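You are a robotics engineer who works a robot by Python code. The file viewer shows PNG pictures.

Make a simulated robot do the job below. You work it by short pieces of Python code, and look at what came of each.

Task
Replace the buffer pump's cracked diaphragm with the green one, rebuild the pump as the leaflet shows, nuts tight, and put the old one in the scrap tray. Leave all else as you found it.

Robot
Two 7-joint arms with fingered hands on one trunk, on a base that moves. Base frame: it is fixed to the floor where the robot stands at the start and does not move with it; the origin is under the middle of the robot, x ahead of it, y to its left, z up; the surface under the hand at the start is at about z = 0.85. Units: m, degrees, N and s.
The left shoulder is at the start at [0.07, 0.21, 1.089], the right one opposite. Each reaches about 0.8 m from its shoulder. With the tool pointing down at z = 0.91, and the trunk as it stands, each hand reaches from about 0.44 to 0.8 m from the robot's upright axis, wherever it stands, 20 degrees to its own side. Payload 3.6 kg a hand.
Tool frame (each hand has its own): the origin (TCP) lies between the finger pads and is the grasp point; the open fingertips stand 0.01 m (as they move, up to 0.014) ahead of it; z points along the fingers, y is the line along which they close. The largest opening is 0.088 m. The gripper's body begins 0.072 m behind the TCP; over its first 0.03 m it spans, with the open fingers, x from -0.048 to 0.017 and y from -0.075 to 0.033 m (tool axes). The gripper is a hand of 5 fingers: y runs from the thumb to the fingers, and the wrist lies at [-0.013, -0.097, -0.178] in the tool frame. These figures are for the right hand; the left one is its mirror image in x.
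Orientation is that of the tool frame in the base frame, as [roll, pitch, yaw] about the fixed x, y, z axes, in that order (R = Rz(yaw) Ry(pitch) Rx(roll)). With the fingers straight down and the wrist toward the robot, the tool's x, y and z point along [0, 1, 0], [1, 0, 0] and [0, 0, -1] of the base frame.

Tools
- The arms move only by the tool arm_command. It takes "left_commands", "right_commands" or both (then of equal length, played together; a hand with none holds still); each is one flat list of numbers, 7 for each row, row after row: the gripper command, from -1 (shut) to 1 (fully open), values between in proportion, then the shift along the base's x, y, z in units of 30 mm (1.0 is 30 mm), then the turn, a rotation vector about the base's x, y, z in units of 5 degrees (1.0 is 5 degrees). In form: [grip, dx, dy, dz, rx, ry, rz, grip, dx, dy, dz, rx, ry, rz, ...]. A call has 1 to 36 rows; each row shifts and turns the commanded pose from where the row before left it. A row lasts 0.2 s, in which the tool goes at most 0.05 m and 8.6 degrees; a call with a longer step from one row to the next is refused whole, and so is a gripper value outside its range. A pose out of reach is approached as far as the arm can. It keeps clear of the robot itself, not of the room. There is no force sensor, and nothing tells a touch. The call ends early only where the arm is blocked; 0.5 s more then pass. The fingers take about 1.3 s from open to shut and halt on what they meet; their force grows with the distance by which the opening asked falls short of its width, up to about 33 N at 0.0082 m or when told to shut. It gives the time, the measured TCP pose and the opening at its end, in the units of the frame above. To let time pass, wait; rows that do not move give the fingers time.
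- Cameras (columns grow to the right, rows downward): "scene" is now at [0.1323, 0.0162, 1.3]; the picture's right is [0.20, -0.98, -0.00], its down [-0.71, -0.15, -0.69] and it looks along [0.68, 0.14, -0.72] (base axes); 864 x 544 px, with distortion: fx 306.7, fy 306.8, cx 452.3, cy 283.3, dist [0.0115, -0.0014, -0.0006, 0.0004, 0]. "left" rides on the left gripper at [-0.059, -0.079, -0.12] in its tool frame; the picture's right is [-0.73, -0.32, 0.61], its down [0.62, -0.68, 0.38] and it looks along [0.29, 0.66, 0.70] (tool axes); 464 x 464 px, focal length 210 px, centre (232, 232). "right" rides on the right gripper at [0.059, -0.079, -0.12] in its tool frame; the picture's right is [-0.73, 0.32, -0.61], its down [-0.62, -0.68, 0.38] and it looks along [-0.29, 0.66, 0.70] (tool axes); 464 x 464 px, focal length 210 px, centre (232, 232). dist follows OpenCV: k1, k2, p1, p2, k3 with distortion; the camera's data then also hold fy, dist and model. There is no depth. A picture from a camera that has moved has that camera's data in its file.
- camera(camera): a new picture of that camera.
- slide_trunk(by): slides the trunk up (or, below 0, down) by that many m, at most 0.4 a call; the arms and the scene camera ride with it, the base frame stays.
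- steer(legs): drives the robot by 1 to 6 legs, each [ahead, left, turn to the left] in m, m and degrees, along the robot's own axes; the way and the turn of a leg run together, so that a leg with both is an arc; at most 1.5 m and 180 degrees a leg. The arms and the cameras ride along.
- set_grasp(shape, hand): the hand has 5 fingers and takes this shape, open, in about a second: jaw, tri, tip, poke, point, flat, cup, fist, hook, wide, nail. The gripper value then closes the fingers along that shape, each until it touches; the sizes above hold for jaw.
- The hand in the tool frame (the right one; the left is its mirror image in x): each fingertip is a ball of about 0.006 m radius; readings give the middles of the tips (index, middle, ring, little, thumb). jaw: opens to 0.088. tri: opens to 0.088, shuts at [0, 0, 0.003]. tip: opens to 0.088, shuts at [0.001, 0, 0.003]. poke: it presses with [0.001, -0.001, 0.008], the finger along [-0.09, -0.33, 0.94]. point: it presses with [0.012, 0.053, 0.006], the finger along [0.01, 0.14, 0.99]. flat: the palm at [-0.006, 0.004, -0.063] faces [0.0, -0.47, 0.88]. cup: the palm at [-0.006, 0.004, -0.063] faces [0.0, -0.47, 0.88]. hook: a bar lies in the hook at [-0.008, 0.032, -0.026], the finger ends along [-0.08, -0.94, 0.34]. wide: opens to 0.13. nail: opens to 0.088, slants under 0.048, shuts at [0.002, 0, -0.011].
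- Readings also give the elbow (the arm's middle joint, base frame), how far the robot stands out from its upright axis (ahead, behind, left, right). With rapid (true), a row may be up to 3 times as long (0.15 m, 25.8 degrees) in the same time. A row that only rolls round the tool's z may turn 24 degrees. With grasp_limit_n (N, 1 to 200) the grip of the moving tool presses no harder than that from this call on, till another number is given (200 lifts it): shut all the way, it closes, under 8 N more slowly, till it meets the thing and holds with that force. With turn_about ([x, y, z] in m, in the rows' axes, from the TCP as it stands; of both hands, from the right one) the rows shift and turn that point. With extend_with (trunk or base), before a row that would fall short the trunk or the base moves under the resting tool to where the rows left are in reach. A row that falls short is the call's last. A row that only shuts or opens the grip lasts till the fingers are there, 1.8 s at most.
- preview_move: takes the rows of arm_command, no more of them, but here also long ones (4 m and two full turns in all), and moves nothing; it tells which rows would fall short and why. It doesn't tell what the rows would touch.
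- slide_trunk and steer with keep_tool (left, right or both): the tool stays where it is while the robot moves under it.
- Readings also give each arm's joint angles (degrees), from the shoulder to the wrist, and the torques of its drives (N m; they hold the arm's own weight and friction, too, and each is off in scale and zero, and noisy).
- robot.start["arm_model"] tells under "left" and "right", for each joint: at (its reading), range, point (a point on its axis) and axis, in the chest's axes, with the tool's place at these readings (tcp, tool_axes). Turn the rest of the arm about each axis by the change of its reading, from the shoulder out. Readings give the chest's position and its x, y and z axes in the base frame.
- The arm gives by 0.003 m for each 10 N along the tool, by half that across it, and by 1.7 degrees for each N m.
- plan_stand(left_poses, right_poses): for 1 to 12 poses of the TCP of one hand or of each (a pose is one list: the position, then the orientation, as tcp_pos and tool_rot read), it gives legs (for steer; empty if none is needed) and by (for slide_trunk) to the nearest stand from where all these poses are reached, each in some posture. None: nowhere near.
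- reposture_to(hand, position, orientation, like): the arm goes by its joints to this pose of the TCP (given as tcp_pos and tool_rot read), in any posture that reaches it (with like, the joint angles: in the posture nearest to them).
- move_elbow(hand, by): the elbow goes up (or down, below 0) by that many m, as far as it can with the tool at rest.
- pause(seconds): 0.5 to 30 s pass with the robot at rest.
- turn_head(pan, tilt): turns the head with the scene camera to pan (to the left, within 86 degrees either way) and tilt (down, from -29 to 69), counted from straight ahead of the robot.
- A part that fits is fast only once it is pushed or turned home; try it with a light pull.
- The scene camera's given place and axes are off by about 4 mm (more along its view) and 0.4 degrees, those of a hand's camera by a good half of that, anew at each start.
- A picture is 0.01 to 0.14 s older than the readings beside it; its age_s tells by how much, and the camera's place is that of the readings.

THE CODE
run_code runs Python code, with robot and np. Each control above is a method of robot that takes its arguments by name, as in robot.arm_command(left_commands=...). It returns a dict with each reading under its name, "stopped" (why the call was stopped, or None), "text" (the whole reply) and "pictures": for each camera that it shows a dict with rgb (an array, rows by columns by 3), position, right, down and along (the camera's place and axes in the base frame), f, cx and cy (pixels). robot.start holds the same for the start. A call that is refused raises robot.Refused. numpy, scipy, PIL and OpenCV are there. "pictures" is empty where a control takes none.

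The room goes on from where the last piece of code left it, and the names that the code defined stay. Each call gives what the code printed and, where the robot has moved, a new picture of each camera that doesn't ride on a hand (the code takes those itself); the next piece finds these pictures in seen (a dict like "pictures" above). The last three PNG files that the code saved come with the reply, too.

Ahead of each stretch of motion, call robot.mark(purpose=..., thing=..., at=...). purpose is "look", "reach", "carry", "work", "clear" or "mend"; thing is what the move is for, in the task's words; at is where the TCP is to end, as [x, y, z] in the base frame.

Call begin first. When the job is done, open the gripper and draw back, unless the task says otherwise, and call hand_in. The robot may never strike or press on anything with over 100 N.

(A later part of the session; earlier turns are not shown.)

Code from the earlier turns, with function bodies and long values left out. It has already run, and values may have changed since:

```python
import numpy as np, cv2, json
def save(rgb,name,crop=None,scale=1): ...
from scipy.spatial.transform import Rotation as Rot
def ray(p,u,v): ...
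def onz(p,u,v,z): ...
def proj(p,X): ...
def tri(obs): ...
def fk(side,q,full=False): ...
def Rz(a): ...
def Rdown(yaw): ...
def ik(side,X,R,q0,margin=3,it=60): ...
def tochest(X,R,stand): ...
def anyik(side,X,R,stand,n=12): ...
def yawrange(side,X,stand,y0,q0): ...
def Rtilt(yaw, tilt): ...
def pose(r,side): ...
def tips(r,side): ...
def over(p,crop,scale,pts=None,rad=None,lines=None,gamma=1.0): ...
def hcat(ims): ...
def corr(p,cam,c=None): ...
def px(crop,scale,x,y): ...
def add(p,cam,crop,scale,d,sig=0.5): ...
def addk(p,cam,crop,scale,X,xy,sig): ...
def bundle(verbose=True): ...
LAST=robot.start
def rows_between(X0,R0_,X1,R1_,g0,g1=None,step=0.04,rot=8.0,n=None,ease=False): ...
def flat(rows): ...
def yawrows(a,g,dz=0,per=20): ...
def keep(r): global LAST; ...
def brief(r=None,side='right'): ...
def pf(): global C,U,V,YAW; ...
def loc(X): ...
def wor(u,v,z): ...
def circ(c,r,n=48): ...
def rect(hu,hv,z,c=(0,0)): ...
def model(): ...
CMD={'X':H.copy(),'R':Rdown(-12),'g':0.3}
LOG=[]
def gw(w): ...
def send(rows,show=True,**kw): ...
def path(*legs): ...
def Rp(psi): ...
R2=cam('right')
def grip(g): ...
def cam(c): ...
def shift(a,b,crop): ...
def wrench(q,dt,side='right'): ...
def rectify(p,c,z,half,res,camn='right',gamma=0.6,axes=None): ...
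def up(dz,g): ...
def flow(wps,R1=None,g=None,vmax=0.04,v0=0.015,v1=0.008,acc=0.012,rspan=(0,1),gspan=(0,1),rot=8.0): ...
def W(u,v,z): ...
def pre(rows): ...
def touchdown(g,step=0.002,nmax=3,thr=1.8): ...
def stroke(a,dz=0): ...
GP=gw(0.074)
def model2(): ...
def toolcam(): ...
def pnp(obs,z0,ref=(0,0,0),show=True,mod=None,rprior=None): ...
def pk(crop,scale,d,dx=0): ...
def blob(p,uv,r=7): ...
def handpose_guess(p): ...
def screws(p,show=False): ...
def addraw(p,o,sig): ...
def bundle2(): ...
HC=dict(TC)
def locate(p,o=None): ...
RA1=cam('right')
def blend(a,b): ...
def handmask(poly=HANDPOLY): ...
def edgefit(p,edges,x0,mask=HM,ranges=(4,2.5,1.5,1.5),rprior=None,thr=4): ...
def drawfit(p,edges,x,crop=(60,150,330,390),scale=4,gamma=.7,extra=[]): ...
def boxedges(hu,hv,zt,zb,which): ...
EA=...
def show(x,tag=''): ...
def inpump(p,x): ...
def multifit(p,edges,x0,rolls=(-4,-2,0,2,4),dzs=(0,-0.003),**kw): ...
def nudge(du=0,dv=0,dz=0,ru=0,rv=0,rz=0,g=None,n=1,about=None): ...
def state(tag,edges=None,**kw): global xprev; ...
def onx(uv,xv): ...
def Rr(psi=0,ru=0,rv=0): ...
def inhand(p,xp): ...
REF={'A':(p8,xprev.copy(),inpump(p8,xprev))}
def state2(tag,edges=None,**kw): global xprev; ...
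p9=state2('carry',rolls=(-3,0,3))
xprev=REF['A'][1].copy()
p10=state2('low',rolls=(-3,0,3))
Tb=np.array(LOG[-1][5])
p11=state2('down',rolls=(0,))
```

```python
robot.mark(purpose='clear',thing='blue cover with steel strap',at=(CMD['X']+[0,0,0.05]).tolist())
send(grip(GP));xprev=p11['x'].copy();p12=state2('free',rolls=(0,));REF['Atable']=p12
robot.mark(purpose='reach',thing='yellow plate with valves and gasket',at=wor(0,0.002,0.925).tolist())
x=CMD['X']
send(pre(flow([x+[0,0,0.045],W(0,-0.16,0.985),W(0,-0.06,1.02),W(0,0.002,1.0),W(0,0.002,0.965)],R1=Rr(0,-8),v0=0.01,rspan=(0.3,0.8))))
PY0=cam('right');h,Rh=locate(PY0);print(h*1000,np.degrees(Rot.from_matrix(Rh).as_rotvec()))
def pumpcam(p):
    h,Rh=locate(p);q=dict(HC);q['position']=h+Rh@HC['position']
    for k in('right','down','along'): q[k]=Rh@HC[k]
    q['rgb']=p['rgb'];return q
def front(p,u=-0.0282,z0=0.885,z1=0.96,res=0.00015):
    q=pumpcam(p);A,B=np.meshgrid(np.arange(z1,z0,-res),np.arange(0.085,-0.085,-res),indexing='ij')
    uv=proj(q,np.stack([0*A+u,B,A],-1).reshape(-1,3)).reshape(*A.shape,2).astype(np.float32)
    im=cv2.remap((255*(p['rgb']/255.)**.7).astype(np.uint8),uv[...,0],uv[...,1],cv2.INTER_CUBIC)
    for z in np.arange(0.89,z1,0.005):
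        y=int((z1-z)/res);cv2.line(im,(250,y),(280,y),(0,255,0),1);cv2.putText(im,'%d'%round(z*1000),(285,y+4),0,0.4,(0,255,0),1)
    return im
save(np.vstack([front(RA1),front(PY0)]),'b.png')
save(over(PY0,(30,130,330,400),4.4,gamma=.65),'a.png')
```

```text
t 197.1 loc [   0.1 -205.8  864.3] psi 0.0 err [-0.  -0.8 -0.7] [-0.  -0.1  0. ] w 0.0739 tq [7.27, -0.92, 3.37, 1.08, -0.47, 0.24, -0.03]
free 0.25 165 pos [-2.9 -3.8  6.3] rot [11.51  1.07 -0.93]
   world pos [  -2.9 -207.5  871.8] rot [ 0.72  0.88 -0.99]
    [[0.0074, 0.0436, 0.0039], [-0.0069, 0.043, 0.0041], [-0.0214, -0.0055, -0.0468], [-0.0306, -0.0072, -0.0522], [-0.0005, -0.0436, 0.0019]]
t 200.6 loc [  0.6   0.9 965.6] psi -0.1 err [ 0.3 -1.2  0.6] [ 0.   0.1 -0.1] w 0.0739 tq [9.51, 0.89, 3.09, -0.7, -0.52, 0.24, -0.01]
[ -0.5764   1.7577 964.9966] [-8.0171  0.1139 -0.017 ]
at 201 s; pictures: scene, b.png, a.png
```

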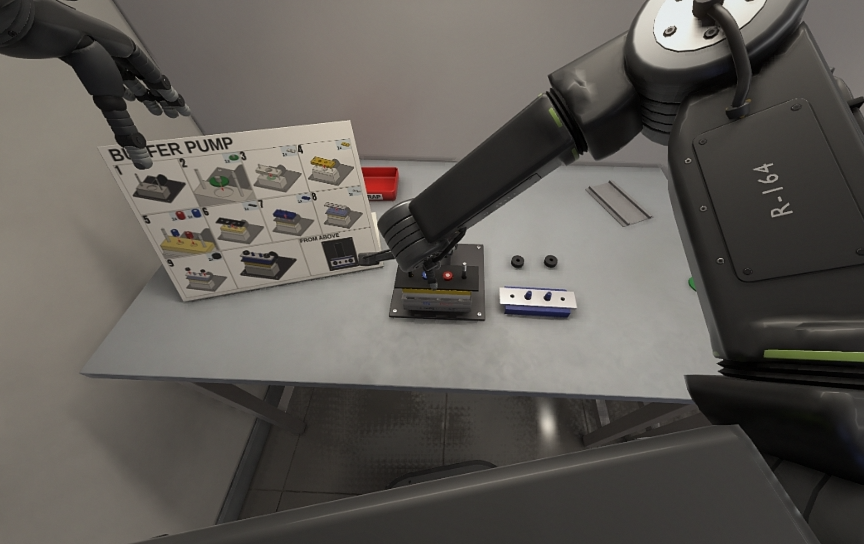

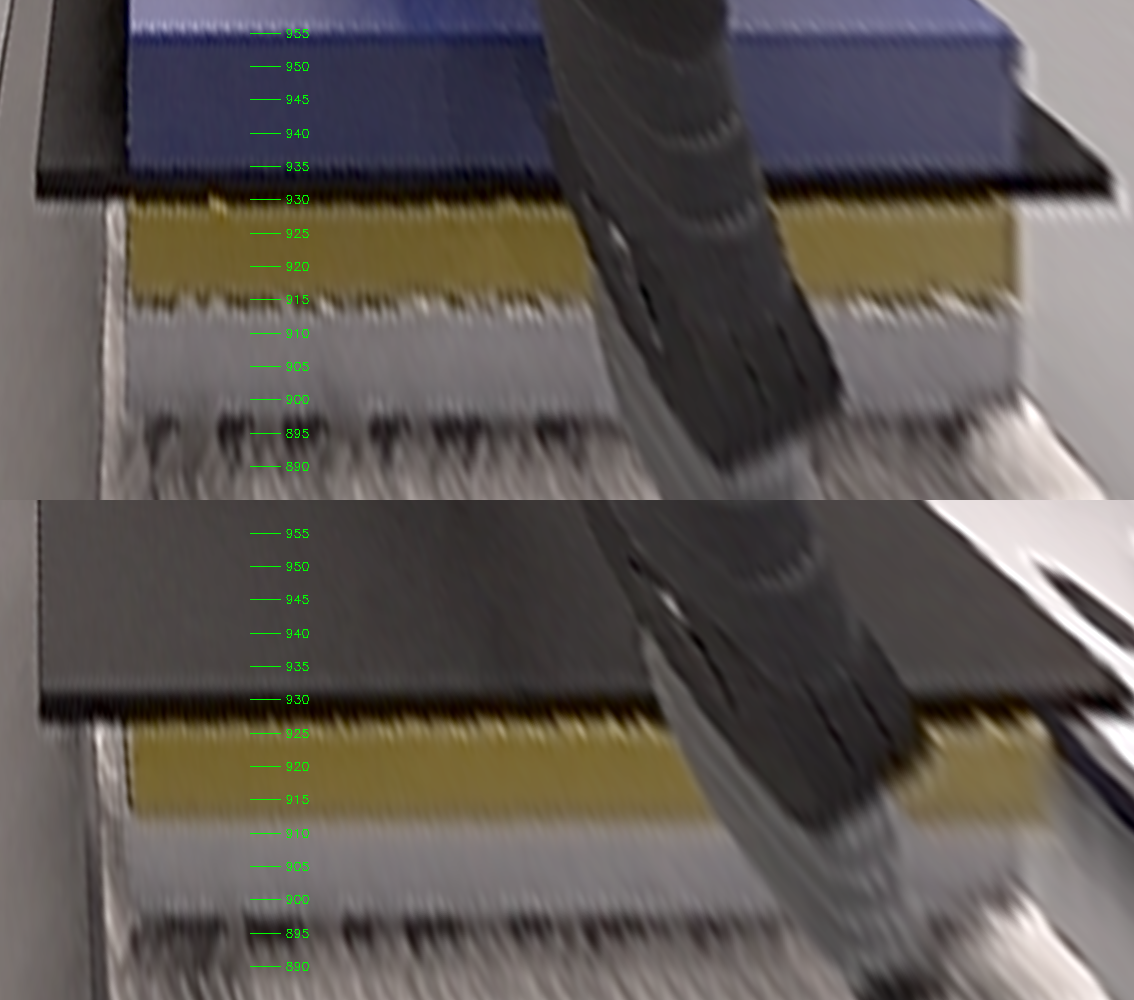

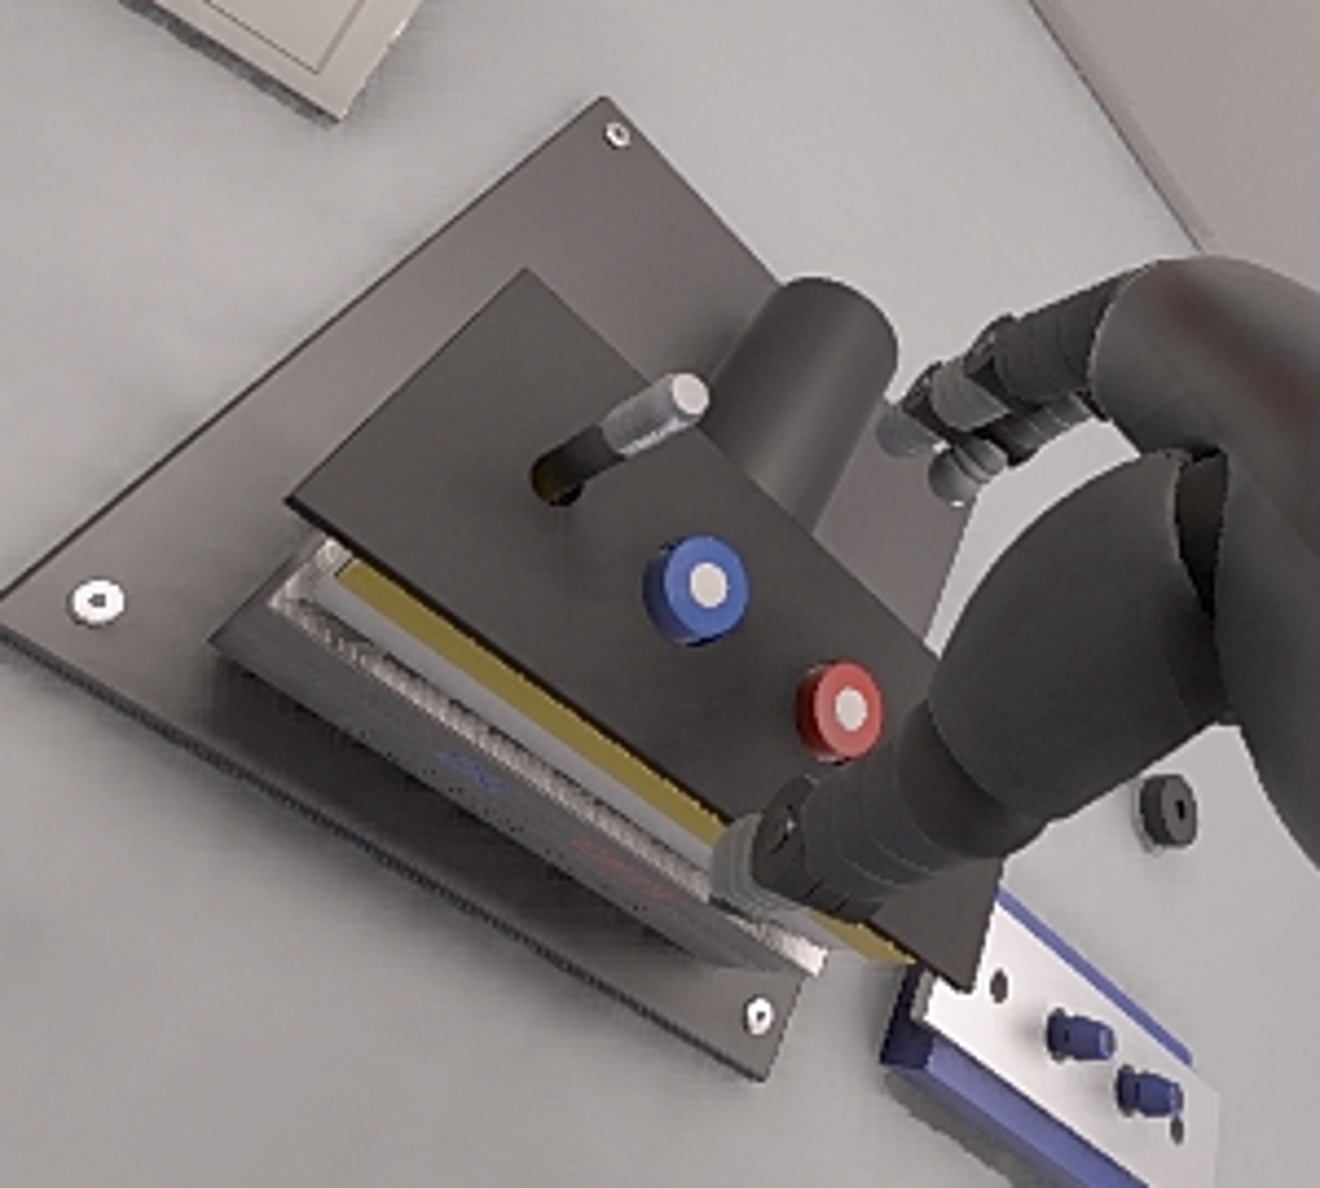

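```python
EG=boxedges(0.0285,0.080,0,-0.004,'tl tf tb tr')   # origin: middle of the gasket's top
EY=EG+boxedges(0.0283,0.0664,-0.004,-0.020,'bf vl vr')
xg,e,n=edgefit(PY0,EG,inhand(PY0,[0,0,0.934,0,0,0]),rprior=0.3);show(inpump(PY0,xg),'gasket %.2f %d'%(e,n))
send(flow([W(-0.0005,0.002,0.9235)],v1=0.005,v0=0.01));T0=np.array(LOG[-1][5])
pa=cam('right');xprev=inhand(pa,inpump(PY0,xg));print(locate(pa)[0]*1000)
p1=state('open',edges=EY,rolls=(0,))
save(drawfit(p1,EY,xprev,crop=(40,130,340,390),scale=4),'a.png')
```

```text
gasket 0.09 141 pos [ -2.8  -0.5 937. ] rot [ 0.17 -3.34  0.12]
t 201.6 loc [  0.7   1.3 924.1] psi -0.1 err [ 1.  -0.9  0.6] [ 0.   0.2 -0.1] w 0.0739 tq [9.19, -0.12, 3.19, -0.56, -0.5, 0.27, 0.02]
[  0.0036   1.8488 923.5733]
open 0.16 165 pos [-1.4 -3.8 10.6] rot [ 6.78 -6.5  -0.95]
   pump pos [ -1.3  -0.5 934.6] rot [-1.19 -6.38 -0.48]
   F [0. 0. 0. 0. 0. 0.] [[0.0074, 0.0436, 0.0039], [-0.0069, 0.043, 0.0041], [-0.0214, -0.0055, -0.0468], [-0.0306, -0.0072, -0.0522], [-0.0005, -0.0436, 0.0019]]
at 202 s; pictures: scene, a.png
```

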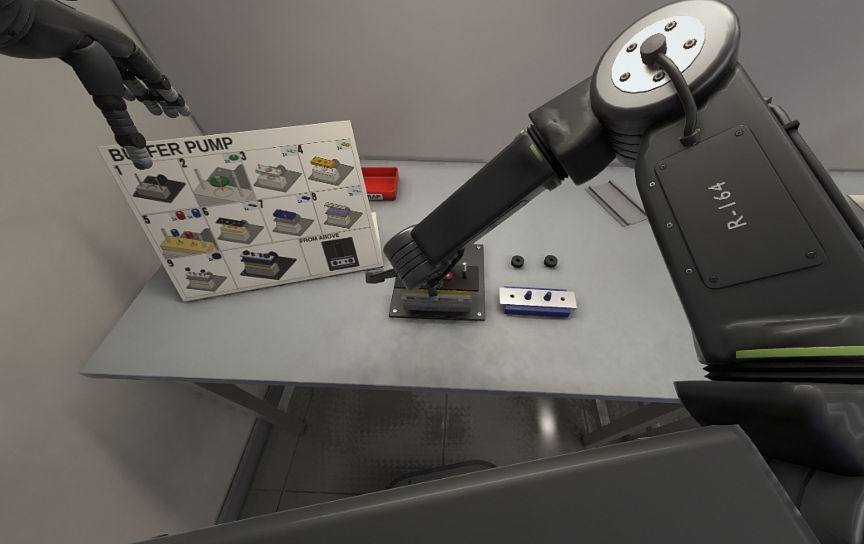

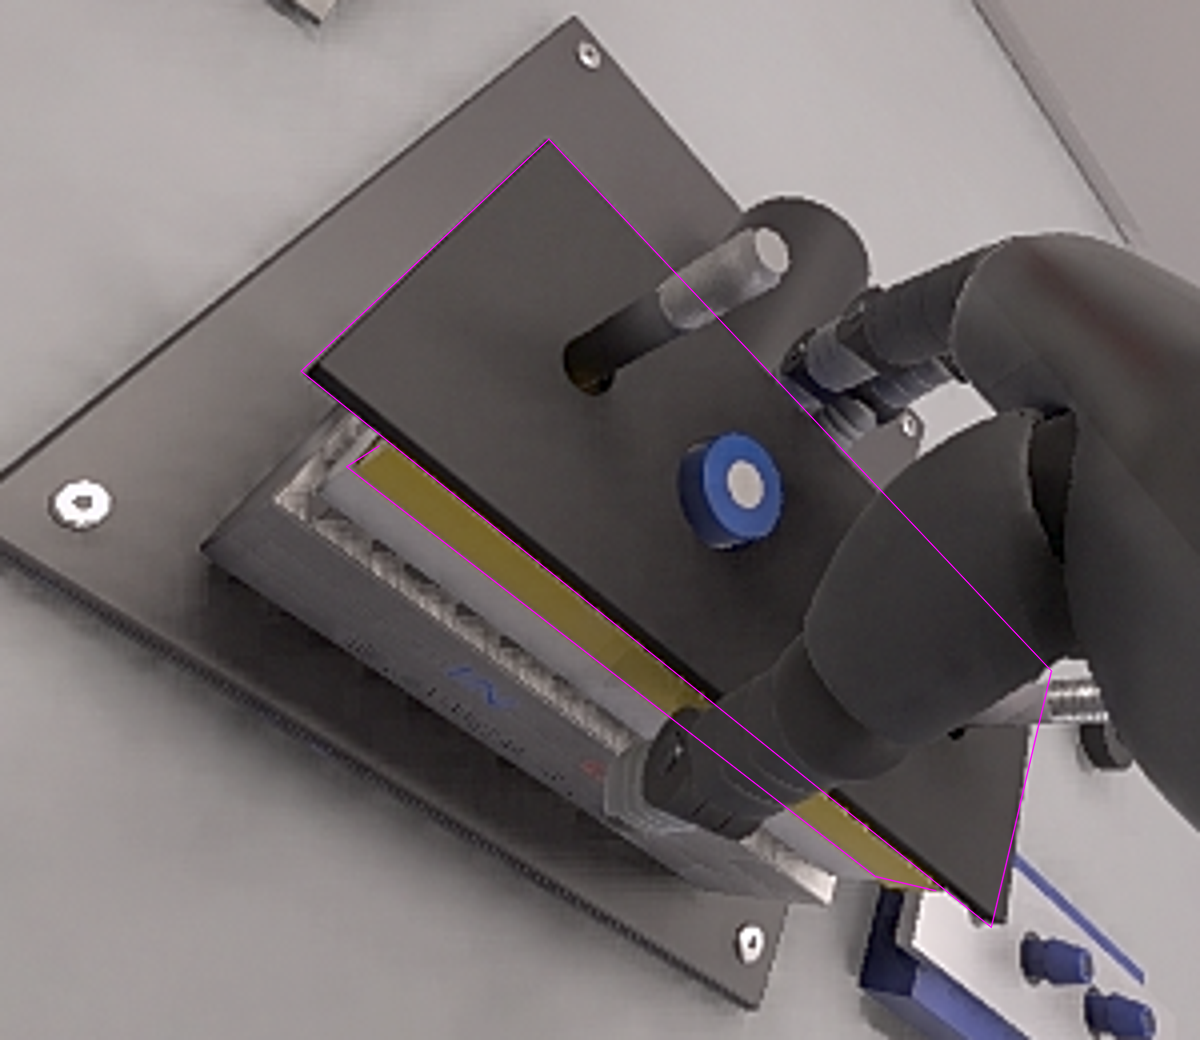

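```python
EG=boxedges(0.0285,0.080,0,-0.004,'tl bf tb tr')
EY=EG+boxedges(0.0283,0.0664,-0.004,-0.020,'bf vl vr')
for p in (PY0,p1):
    x,e,n=edgefit(p,EY,inhand(p,[-0.001,0,0.934,0,0,0]),ranges=(2,1.5,1.5));show(inpump(p,x),'rest %.2f %d'%(e,n))
xprev=x;REF['Yrest']=inpump(p1,x);PY1=p1
def state(tag,edges=None,dzs=(0,),**kw):
    global xprev
    edges=EA if edges is None else edges
    p=cam('right');x,e,n=multifit(p,edges,xprev,dzs=dzs,**kw);xprev=x;show(x,tag+' %.2f %d'%(e,n));p['x']=x.copy();p['w']=inpump(p,x);show(p['w'],'   pump')
    print('   F',np.round(wrench(LAST['right_joint angles'],np.array(LOG[-1][5])-T0)[:3],2),[LAST['right_fingertips'][i] for i in (0,1,4)]);return p
send(grip(-1)*3,grasp_limit_n=14);p2=state('closed',edges=EY,rolls=(0,),ranges=(2.5,1.5,1.5))
robot.mark(purpose='carry',thing='yellow plate with valves and gasket',at=wor(0,0.002,0.995).tolist())
send(nudge(dz=0.007,n=5));p3=state('lift',edges=EY,rolls=(-2,0,2),ranges=(2.5,1.5,1.5))
save(drawfit(p3,EY,xprev,crop=(40,130,340,390),scale=4),'a.png')
```

```text
rest 0.10 190 pos [ -1.5  -0.5 936.2] rot [ 0.08 -1.4   0.03]
rest 0.20 167 pos [ -1.2  -0.5 936. ] rot [-0.17 -1.76 -0.09]
t 203.7 loc [  0.8   1.2 924. ] psi 0.0 err [ 1.1 -1.   0.5] [0.  0.1 0. ] w 0.0523 tq [9.39, 0.59, 3.37, -0.55, -0.34, 0.21, -0.04]
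closed 0.19 174 pos [-0.8 -4.  12.7] rot [ 8.22 -1.17 -0.35]
   pump pos [ -0.8  -0.4 936.5] rot [ 0.22 -1.1  -0.27]
   F [ 0.71  0.3  -0.76] [[0.0072, 0.0281, 0.0037], [-0.0071, 0.0297, 0.0031], [-0.0006, -0.0324, 0.0032]]
t 205.3 loc [  0.6   0.4 931.2] psi -0.1 err [ 0.7 -1.8  0.7] [ 0.   0.1 -0.1] w 0.0491 tq [9.99, 1.01, 3.58, -0.29, -0.56, 0.37, 0.01]
lift 0.13 173 pos [-1.1 -3.7 12.7] rot [ 9.07 -0.91 -0.02]
   pump pos [ -1.4   0.9 943.9] rot [ 1.06 -0.76  0.04]
   F [ 0.69  0.54 -2.31] [[0.008, 0.0286, 0.0031], [-0.0071, 0.0297, 0.0031], [-0.0006, -0.0324, 0.0032]]
at 205 s; pictures: scene, a.png
```

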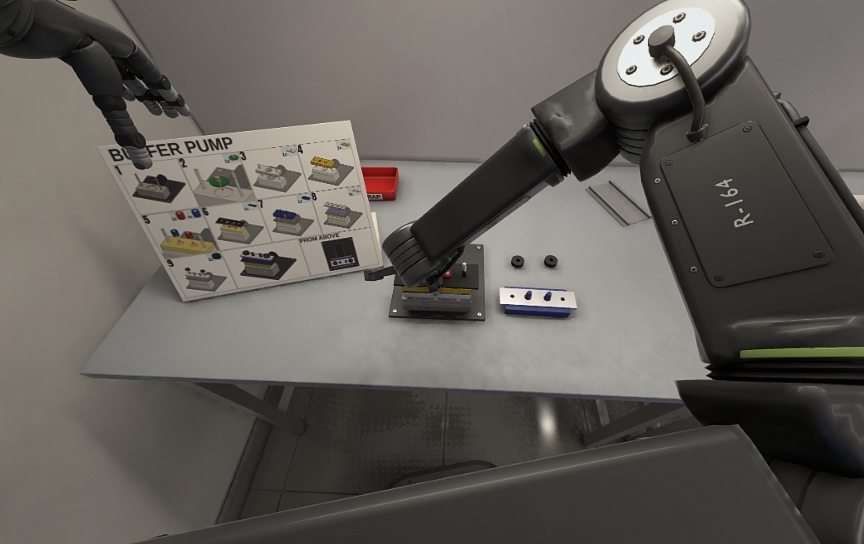

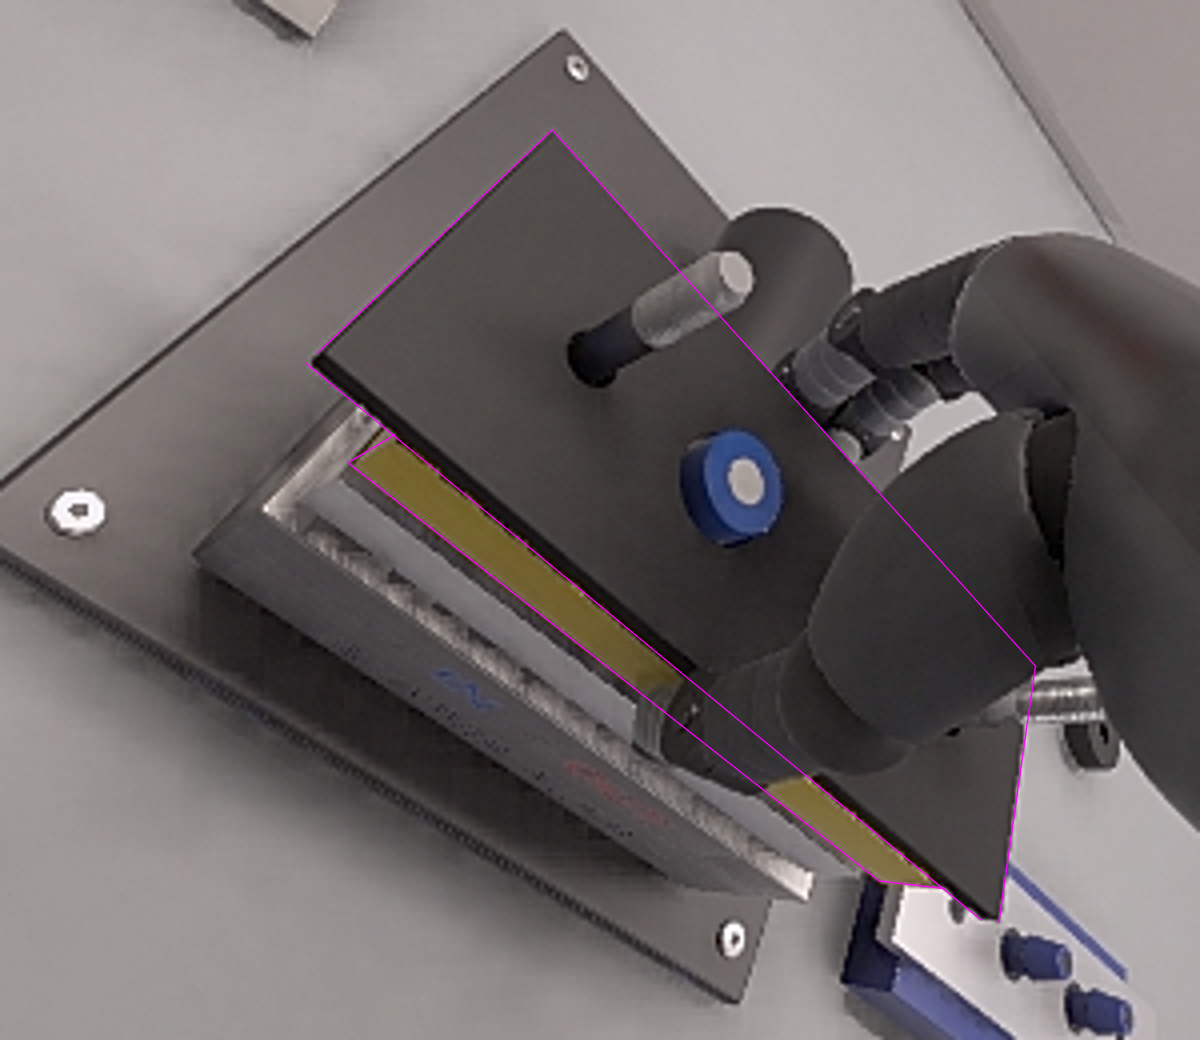

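```python
def lift_stages(total,edges,p,rest,stage=0.02,per=0.0018):
    z0=p['x'][2];out=[]
    n=int(np.ceil(total/stage-1e-6))
    for i in range(n):
        ru=float(np.clip(-(np.degrees(p['w'][3])-np.degrees(rest[3])),-2,2));dz=total/n
        send(nudge(dz=dz,ru=ru,n=int(np.ceil(dz/per))));p=state('stage%d'%i,edges=edges,rolls=(-2,0,2),dzs=(0,-0.002),ranges=(2.5,1.5,1.5));out.append(p)
        if p['x'][2]<z0-0.003 or abs(np.degrees(p['w'][3]-rest[3]))>2.5: print('CHECK');break
    return out
ps=lift_stages(0.060,EY,p3,REF['Yrest'])
save(hcat([drawfit(p,EY,p['x'],crop=(60,130,340,390),scale=2.7) for p in ps[-2:]]),'a.png')
save(over(cam('scene'),(370,215,495,325),8,gamma=.55),'b.png')
```

```text
t 208.0 loc [  0.2   2.2 949.4] psi 0.0 err [ 0.7  0.1 -1.1] [-0.1  0.1  0. ] w 0.0491 tq [10.13, 0.79, 3.8, -0.74, -0.47, 0.4, -0.04]
stage0 0.20 176 pos [-1.  -3.7 12.5] rot [ 9.18 -1.02 -0.09]
   pump pos [ -1.4   0.8 962.4] rot [-0.11 -0.96  0.13]
   F [ 0.87  0.5  -2.97] [[0.008, 0.0286, 0.0031], [-0.0071, 0.0297, 0.0031], [-0.0006, -0.0324, 0.0032]]
t 210.8 loc [  2.1   2.8 970.5] psi 0.0 err [ 2.7  0.3 -0. ] [0.  0.1 0. ] w 0.0444 tq [9.79, 1.04, 3.89, -0.84, -0.36, 0.32, -0.01]
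stage1 0.24 181 pos [-1.9 -3.7 11.9] rot [ 8.56 -0.67  0.15]
   pump pos [ -1.8   1.  983. ] rot [-0.71 -0.58  0.24]
   F [ 1.02  0.29 -2.6 ] [[0.0068, 0.0264, 0.004], [-0.0067, 0.0279, 0.0032], [0.0, -0.0324, 0.0034]]
t 213.5 loc [  0.9   1.8 990.9] psi 0.0 err [ 1.3 -0.5  0.4] [ 0.1  0.3 -0. ] w 0.044 tq [10.0, 1.06, 3.81, -1.29, -0.52, 0.3, -0.06]
stage2 0.28 174 pos [-1.8 -3.6 11.1] rot [ 8.3  -1.68 -0.03]
   pump pos [  -2.     0.4 1002.6] rot [-0.39 -1.39  0.12]
   F [-0.01  0.28 -2.37] [[0.0068, 0.0264, 0.004], [-0.0078, 0.0279, 0.0028], [0.0004, -0.0308, 0.003]]
at 214 s; pictures: scene, a.png, b.png
```

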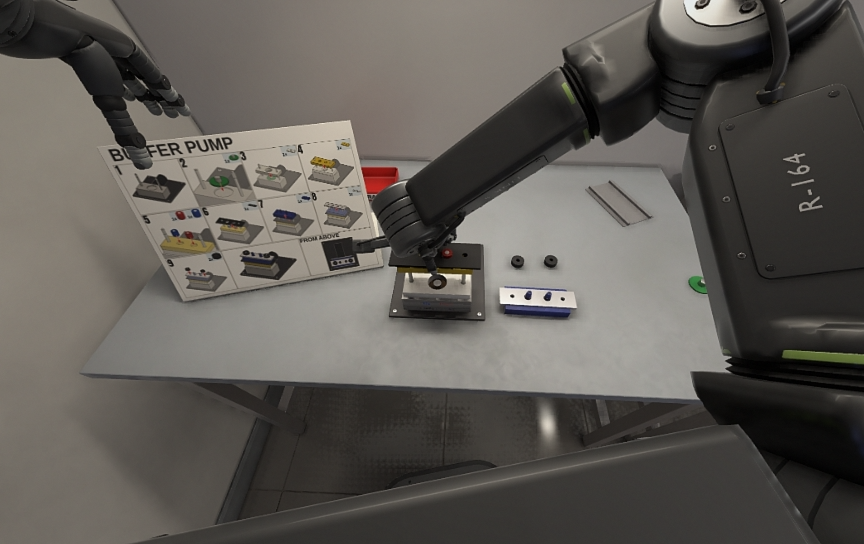

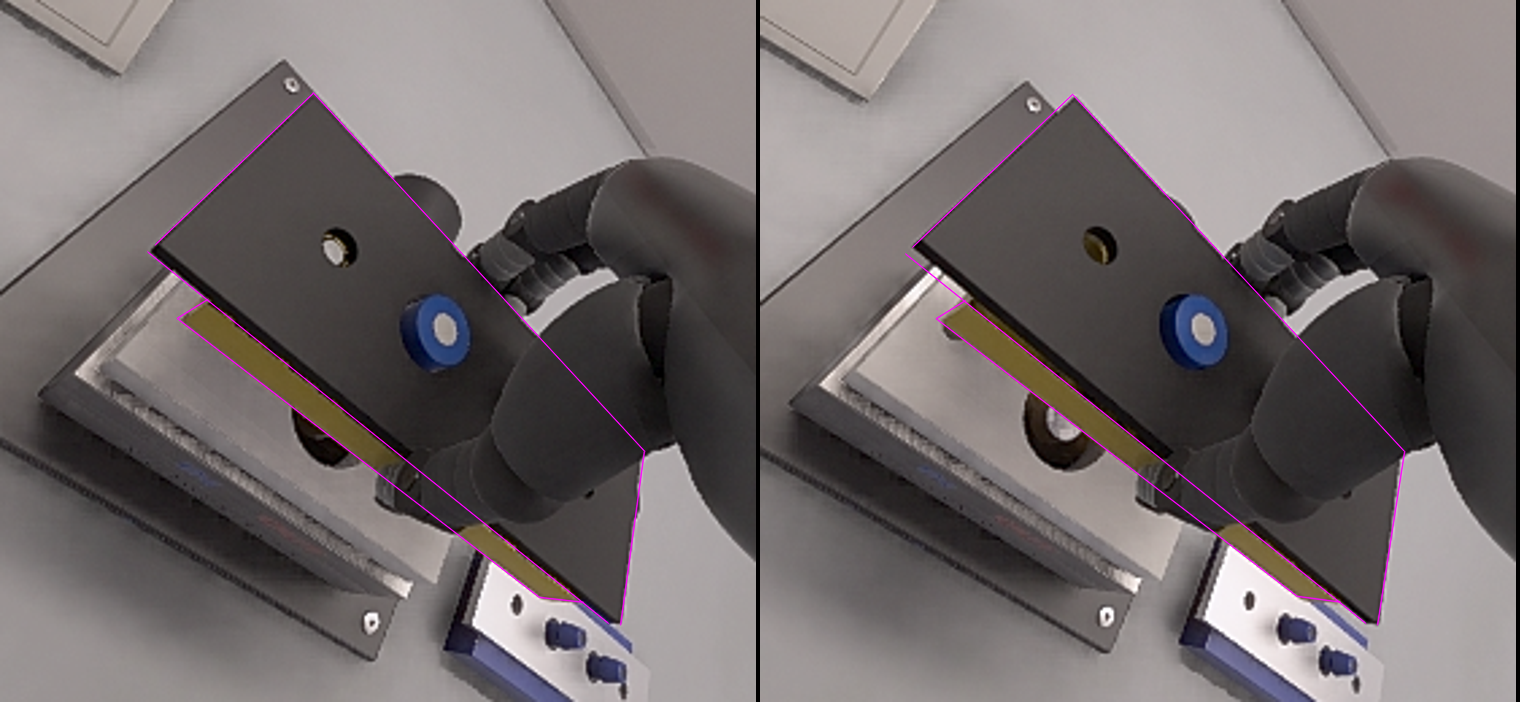

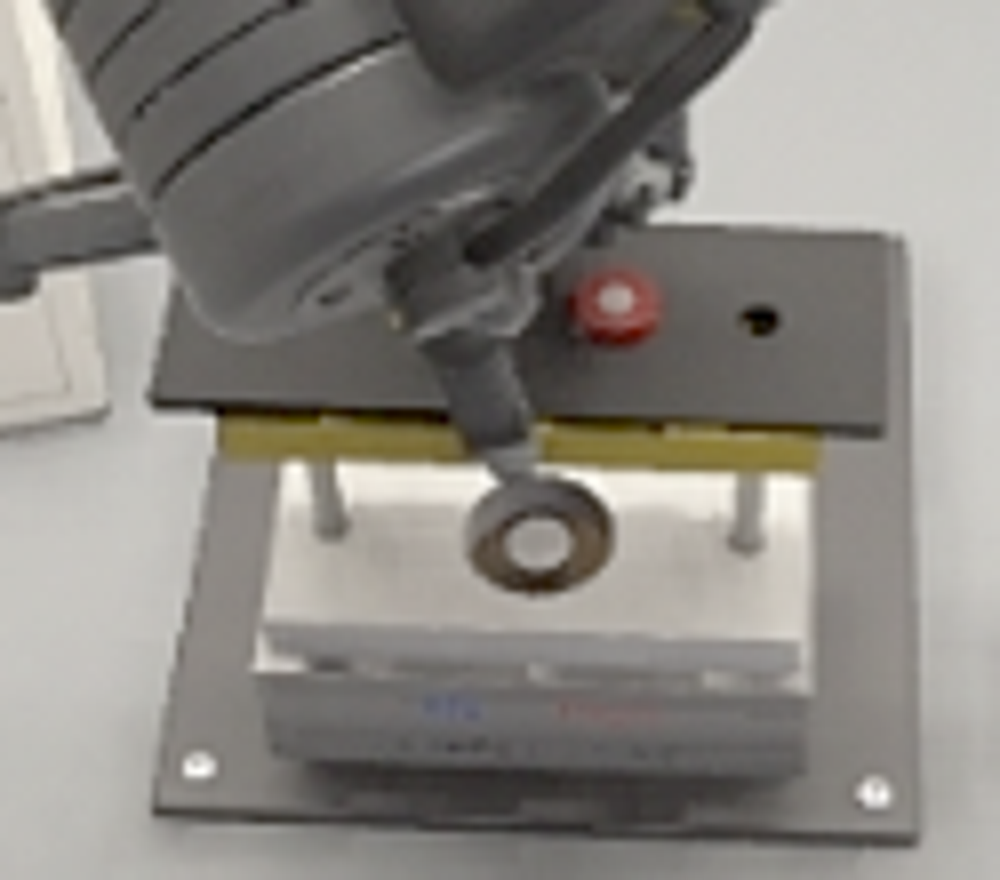

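```python
REF['Y']=ps[-1]
robot.mark(purpose='carry',thing='yellow plate with valves and gasket',at=wor(-0.108,-0.205,0.862).tolist())
rows=flow([W(0,0.001,1.0),W(-0.03,-0.03,1.003),W(-0.085,-0.13,0.98),W(-0.106,-0.2,0.92),W(-0.108,-0.205,0.869)],vmax=0.02,v0=0.002,v1=0.003,acc=0.003)
print(len(rows),robot.preview_move(right_commands=flat(rows))['text'])
rows2=flow([W(0,0.001,1.0),W(0.0,-0.05,1.003),W(0.0,-0.25,0.98),W(0.01,-0.38,0.92),W(0.01,-0.39,0.869)],vmax=0.022,v0=0.002,v1=0.003,acc=0.003)
print(len(rows2),robot.preview_move(right_commands=flat(rows2[:36]))['text'])
```

```text
22 right hand would fall short: row 12, 13, 14, 15, 16 (row 12: joint 4 at its end (1 is at the shoulder); short by 0.02 m and 0.0 degrees; the last pose is in reach with the trunk moved by 0.05 m; with extend_with the robot looks for a place from which the rows are in reach)
right fingertips at the last pose, as now bent (base frame): [[0.36, -0.166, 0.866], [0.358, -0.181, 0.869], [0.327, -0.179, 0.928], [0.324, -0.187, 0.934], [0.302, -0.161, 0.868]]
27 every row is in reach
right fingertips at the last pose, as now bent (base frame): [[0.437, -0.372, 0.865], [0.435, -0.387, 0.869], [0.404, -0.385, 0.928], [0.401, -0.393, 0.933], [0.379, -0.366, 0.867]]
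at 214 s; pictures: scene
```

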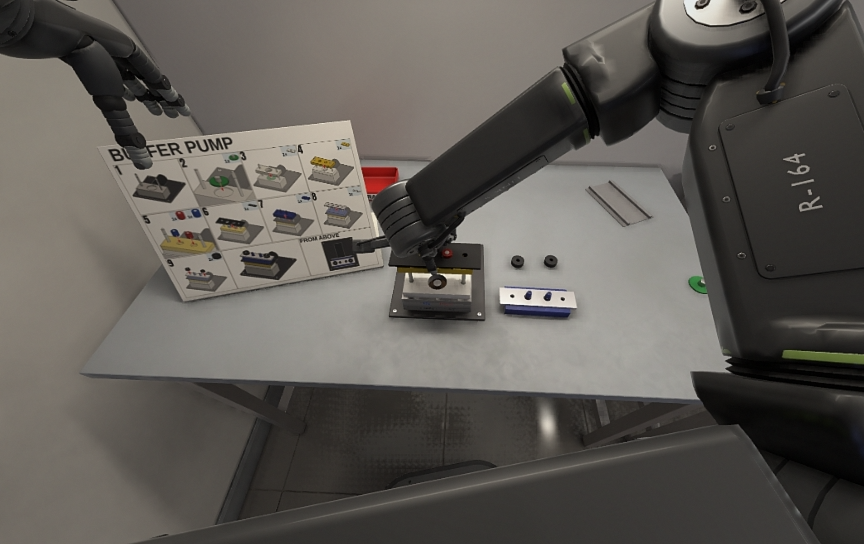

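```python
robot.mark(purpose='carry',thing='yellow plate with valves and gasket',at=wor(0.01,-0.39,0.861).tolist())
send(rows2);Tb=np.array(LOG[-1][5])
def state2(tag,edges=None,dzs=(0,),**kw):
    global xprev
    edges=EA if edges is None else edges
    p=cam('right');x,e,n=multifit(p,edges,xprev,dzs=dzs,**kw);xprev=x;show(x,tag+' %.2f %d'%(e,n))
    Rg,tg=handpose_guess(p);w=np.r_[loc(CMD['X'])+Rg.T@x[:3],Rot.from_matrix(Rg.T@Rot.from_rotvec(x[3:]).as_matrix()).as_rotvec()];show(w,'   world')
    print('   ',[LAST['right_fingertips'][i] for i in (0,1,4)]);p['x']=x.copy();p['w']=w;return p
p9=state2('low',edges=EY,rolls=(-2,0,2),ranges=(2.5,1.5,1.5))
dz=0.850-(p9['w'][2]-0.022)-0.0012;print(dz)
send(nudge(dz=dz,n=4));print(wrench(LAST['right_joint angles'],np.array(LOG[-1][5])-Tb))
p10=state2('down',edges=EY,rolls=(0,),ranges=(2.5,1.5,1.5))
save(drawfit(p10,EY,xprev,crop=(40,130,340,390),scale=4),'a.png')
```

```text
t 220.2 loc [  13.1 -391.2  871.5] psi 0.0 err [ 2.8 -1.9  2.5] [ 0.1  0.3 -0. ] w 0.0455 tq [4.34, -2.92, 4.48, 1.4, -0.52, -0.01, -0.04]
low 0.24 169 pos [-2.5 -3.  11.1] rot [ 9.78 -1.69 -0.61]
   world pos [   7.5 -391.3  880.4] rot [ 1.08 -1.43 -0.51]
    [[0.0086, 0.0274, 0.0038], [-0.0071, 0.0267, 0.0026], [0.0025, -0.0319, 0.0037]]
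-0.009621670866070041
t 221.6 loc [  11.7 -389.3  861.1] psi 0.0 err [1.8 0.3 1.7] [ 0.2  0.2 -0. ] w 0.046 tq [3.57, -2.37, 4.18, 0.85, -0.47, -0.03, -0.01]
[-1.3232  0.613   2.8541 -0.0505  0.0113  0.0052]
down 0.26 174 pos [-2.5 -3.5 11.6] rot [10.42  1.2   0.4 ]
   world pos [   7.6 -391.7  871.4] rot [1.82 1.42 0.29]
    [[0.0085, 0.026, 0.0027], [-0.0071, 0.0267, 0.0026], [0.0002, -0.0321, 0.003]]
at 222 s; pictures: scene, a.png
```

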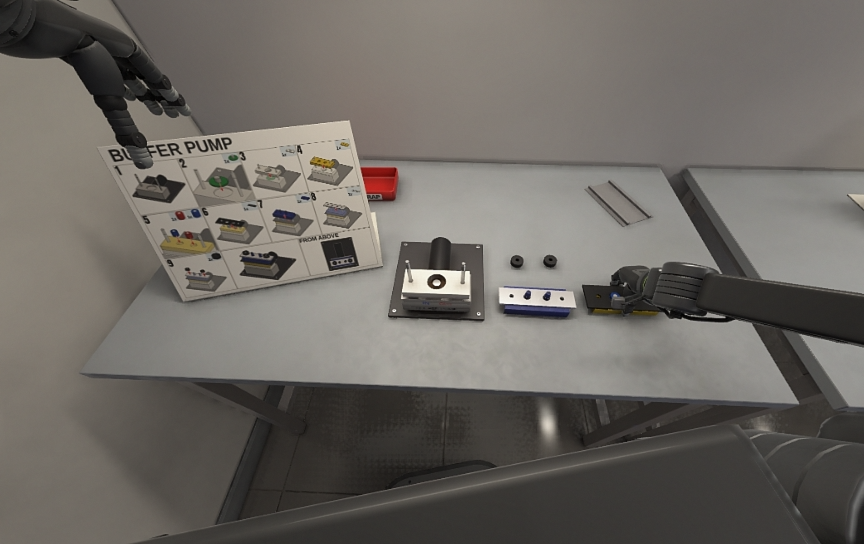

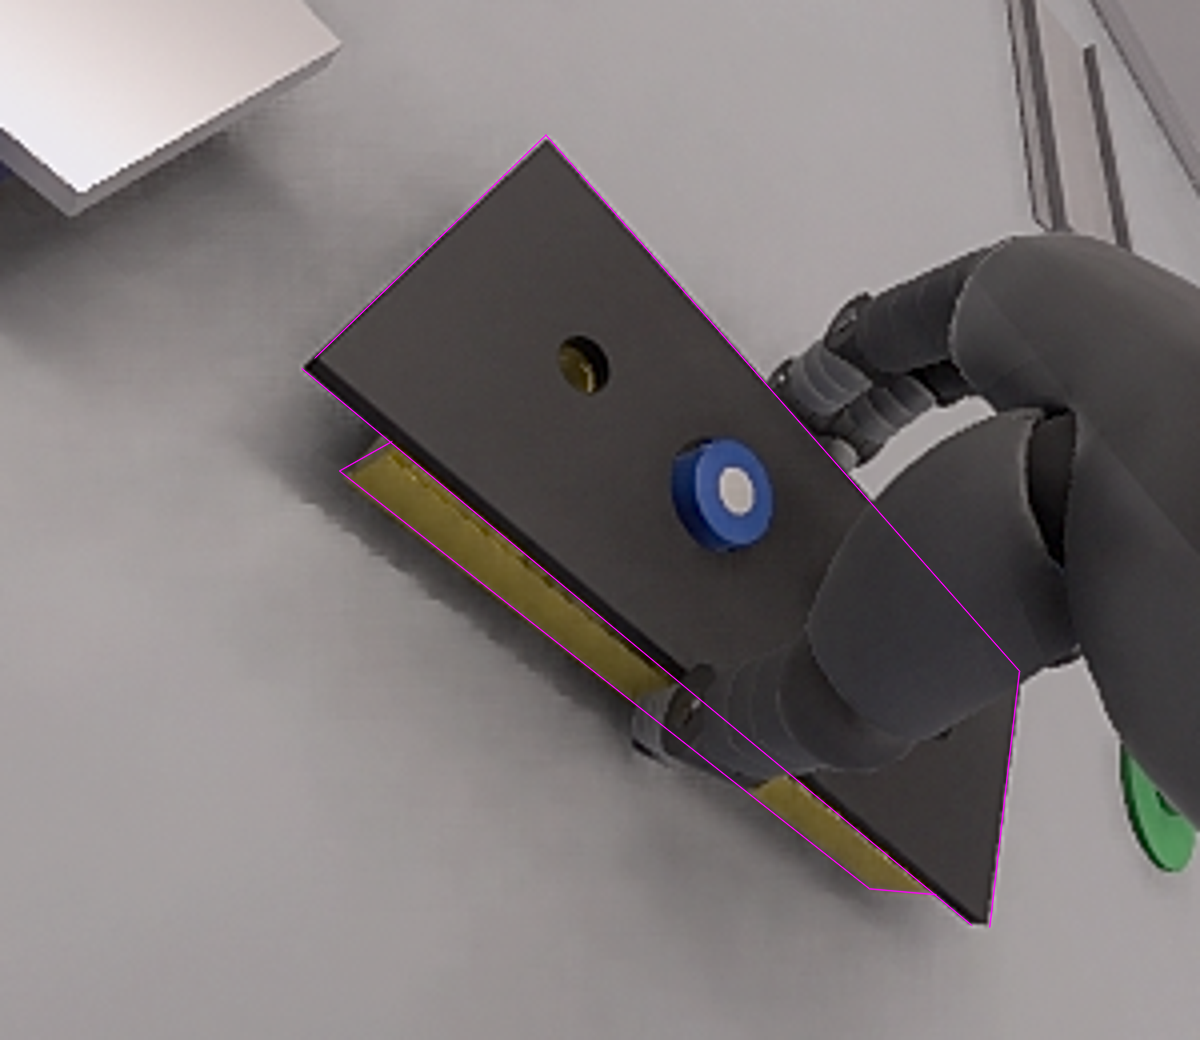

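```python
robot.mark(purpose='clear',thing='yellow plate with valves and gasket',at=(CMD['X']+[0,0,0.05]).tolist())
send(grip(GP));p12=state2('free',edges=EY,rolls=(0,),ranges=(2.5,1.5,1.5));REF['Ytable']=p12
robot.mark(purpose='reach',thing='white plate',at=wor(0,0.002,0.91).tolist())
x=CMD['X']
send(pre(flow([x+[0,0,0.04],W(0,-0.3,0.97),W(0,-0.08,1.015),W(0,0.002,1.0),W(0,0.002,0.95)],R1=Rr(0,-8),v0=0.01,rspan=(0.3,0.8))))
PW0=cam('right');q=pumpcam(PW0);print(locate(PW0)[0]*1000)
def motor(r,zc,u0,u1):
    a=np.linspace(0,2*np.pi,40);return [np.stack([0*a+u,r*np.cos(a),zc+r*np.sin(a)],1) for u in (u0,u1)]
Lm=motor(0.021,0.879,0.0335,0.115)
save(over(q,(30,130,330,400),4.4,lines=Lm,gamma=.65),'a.png')
Lw=[[wor(*p) for p in l] for l in Lm]
save(hcat([over(corr(R2,'right'),(0,140,200,320),4,lines=Lw,gamma=.6),over(corr(cam('scene'),'scene'),(400,225,480,315),8,lines=Lw,gamma=.6)]),'b.png')
```

```text
t 223.1 loc [  10.6 -390.7  861.7] psi 0.0 err [ 0.4 -0.9  2.3] [ 0.1  0.3 -0. ] w 0.0725 tq [3.7, -3.35, 4.11, 1.4, -0.41, 0.0, 0.01]
free 0.38 160 pos [-1.1 -3.7  8.4] rot [ 8.17  0.63 -1.24]
   world pos [   8.9 -392.4  868.2] rot [-0.53  0.83 -1.31]
    [[0.0086, 0.0433, 0.0029], [-0.0072, 0.0427, 0.0026], [0.0003, -0.0434, 0.0013]]
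t 227.8 loc [  0.8  -0.1 952.2] psi -0.2 err [ 0.3 -2.2  2.2] [-0.  -0.2 -0.2] w 0.0719 tq [8.85, 0.72, 3.17, -0.91, -0.48, 0.21, -0.05]
[ -0.5346   0.4898 951.4774]
at 228 s; pictures: scene, a.png, b.png
```

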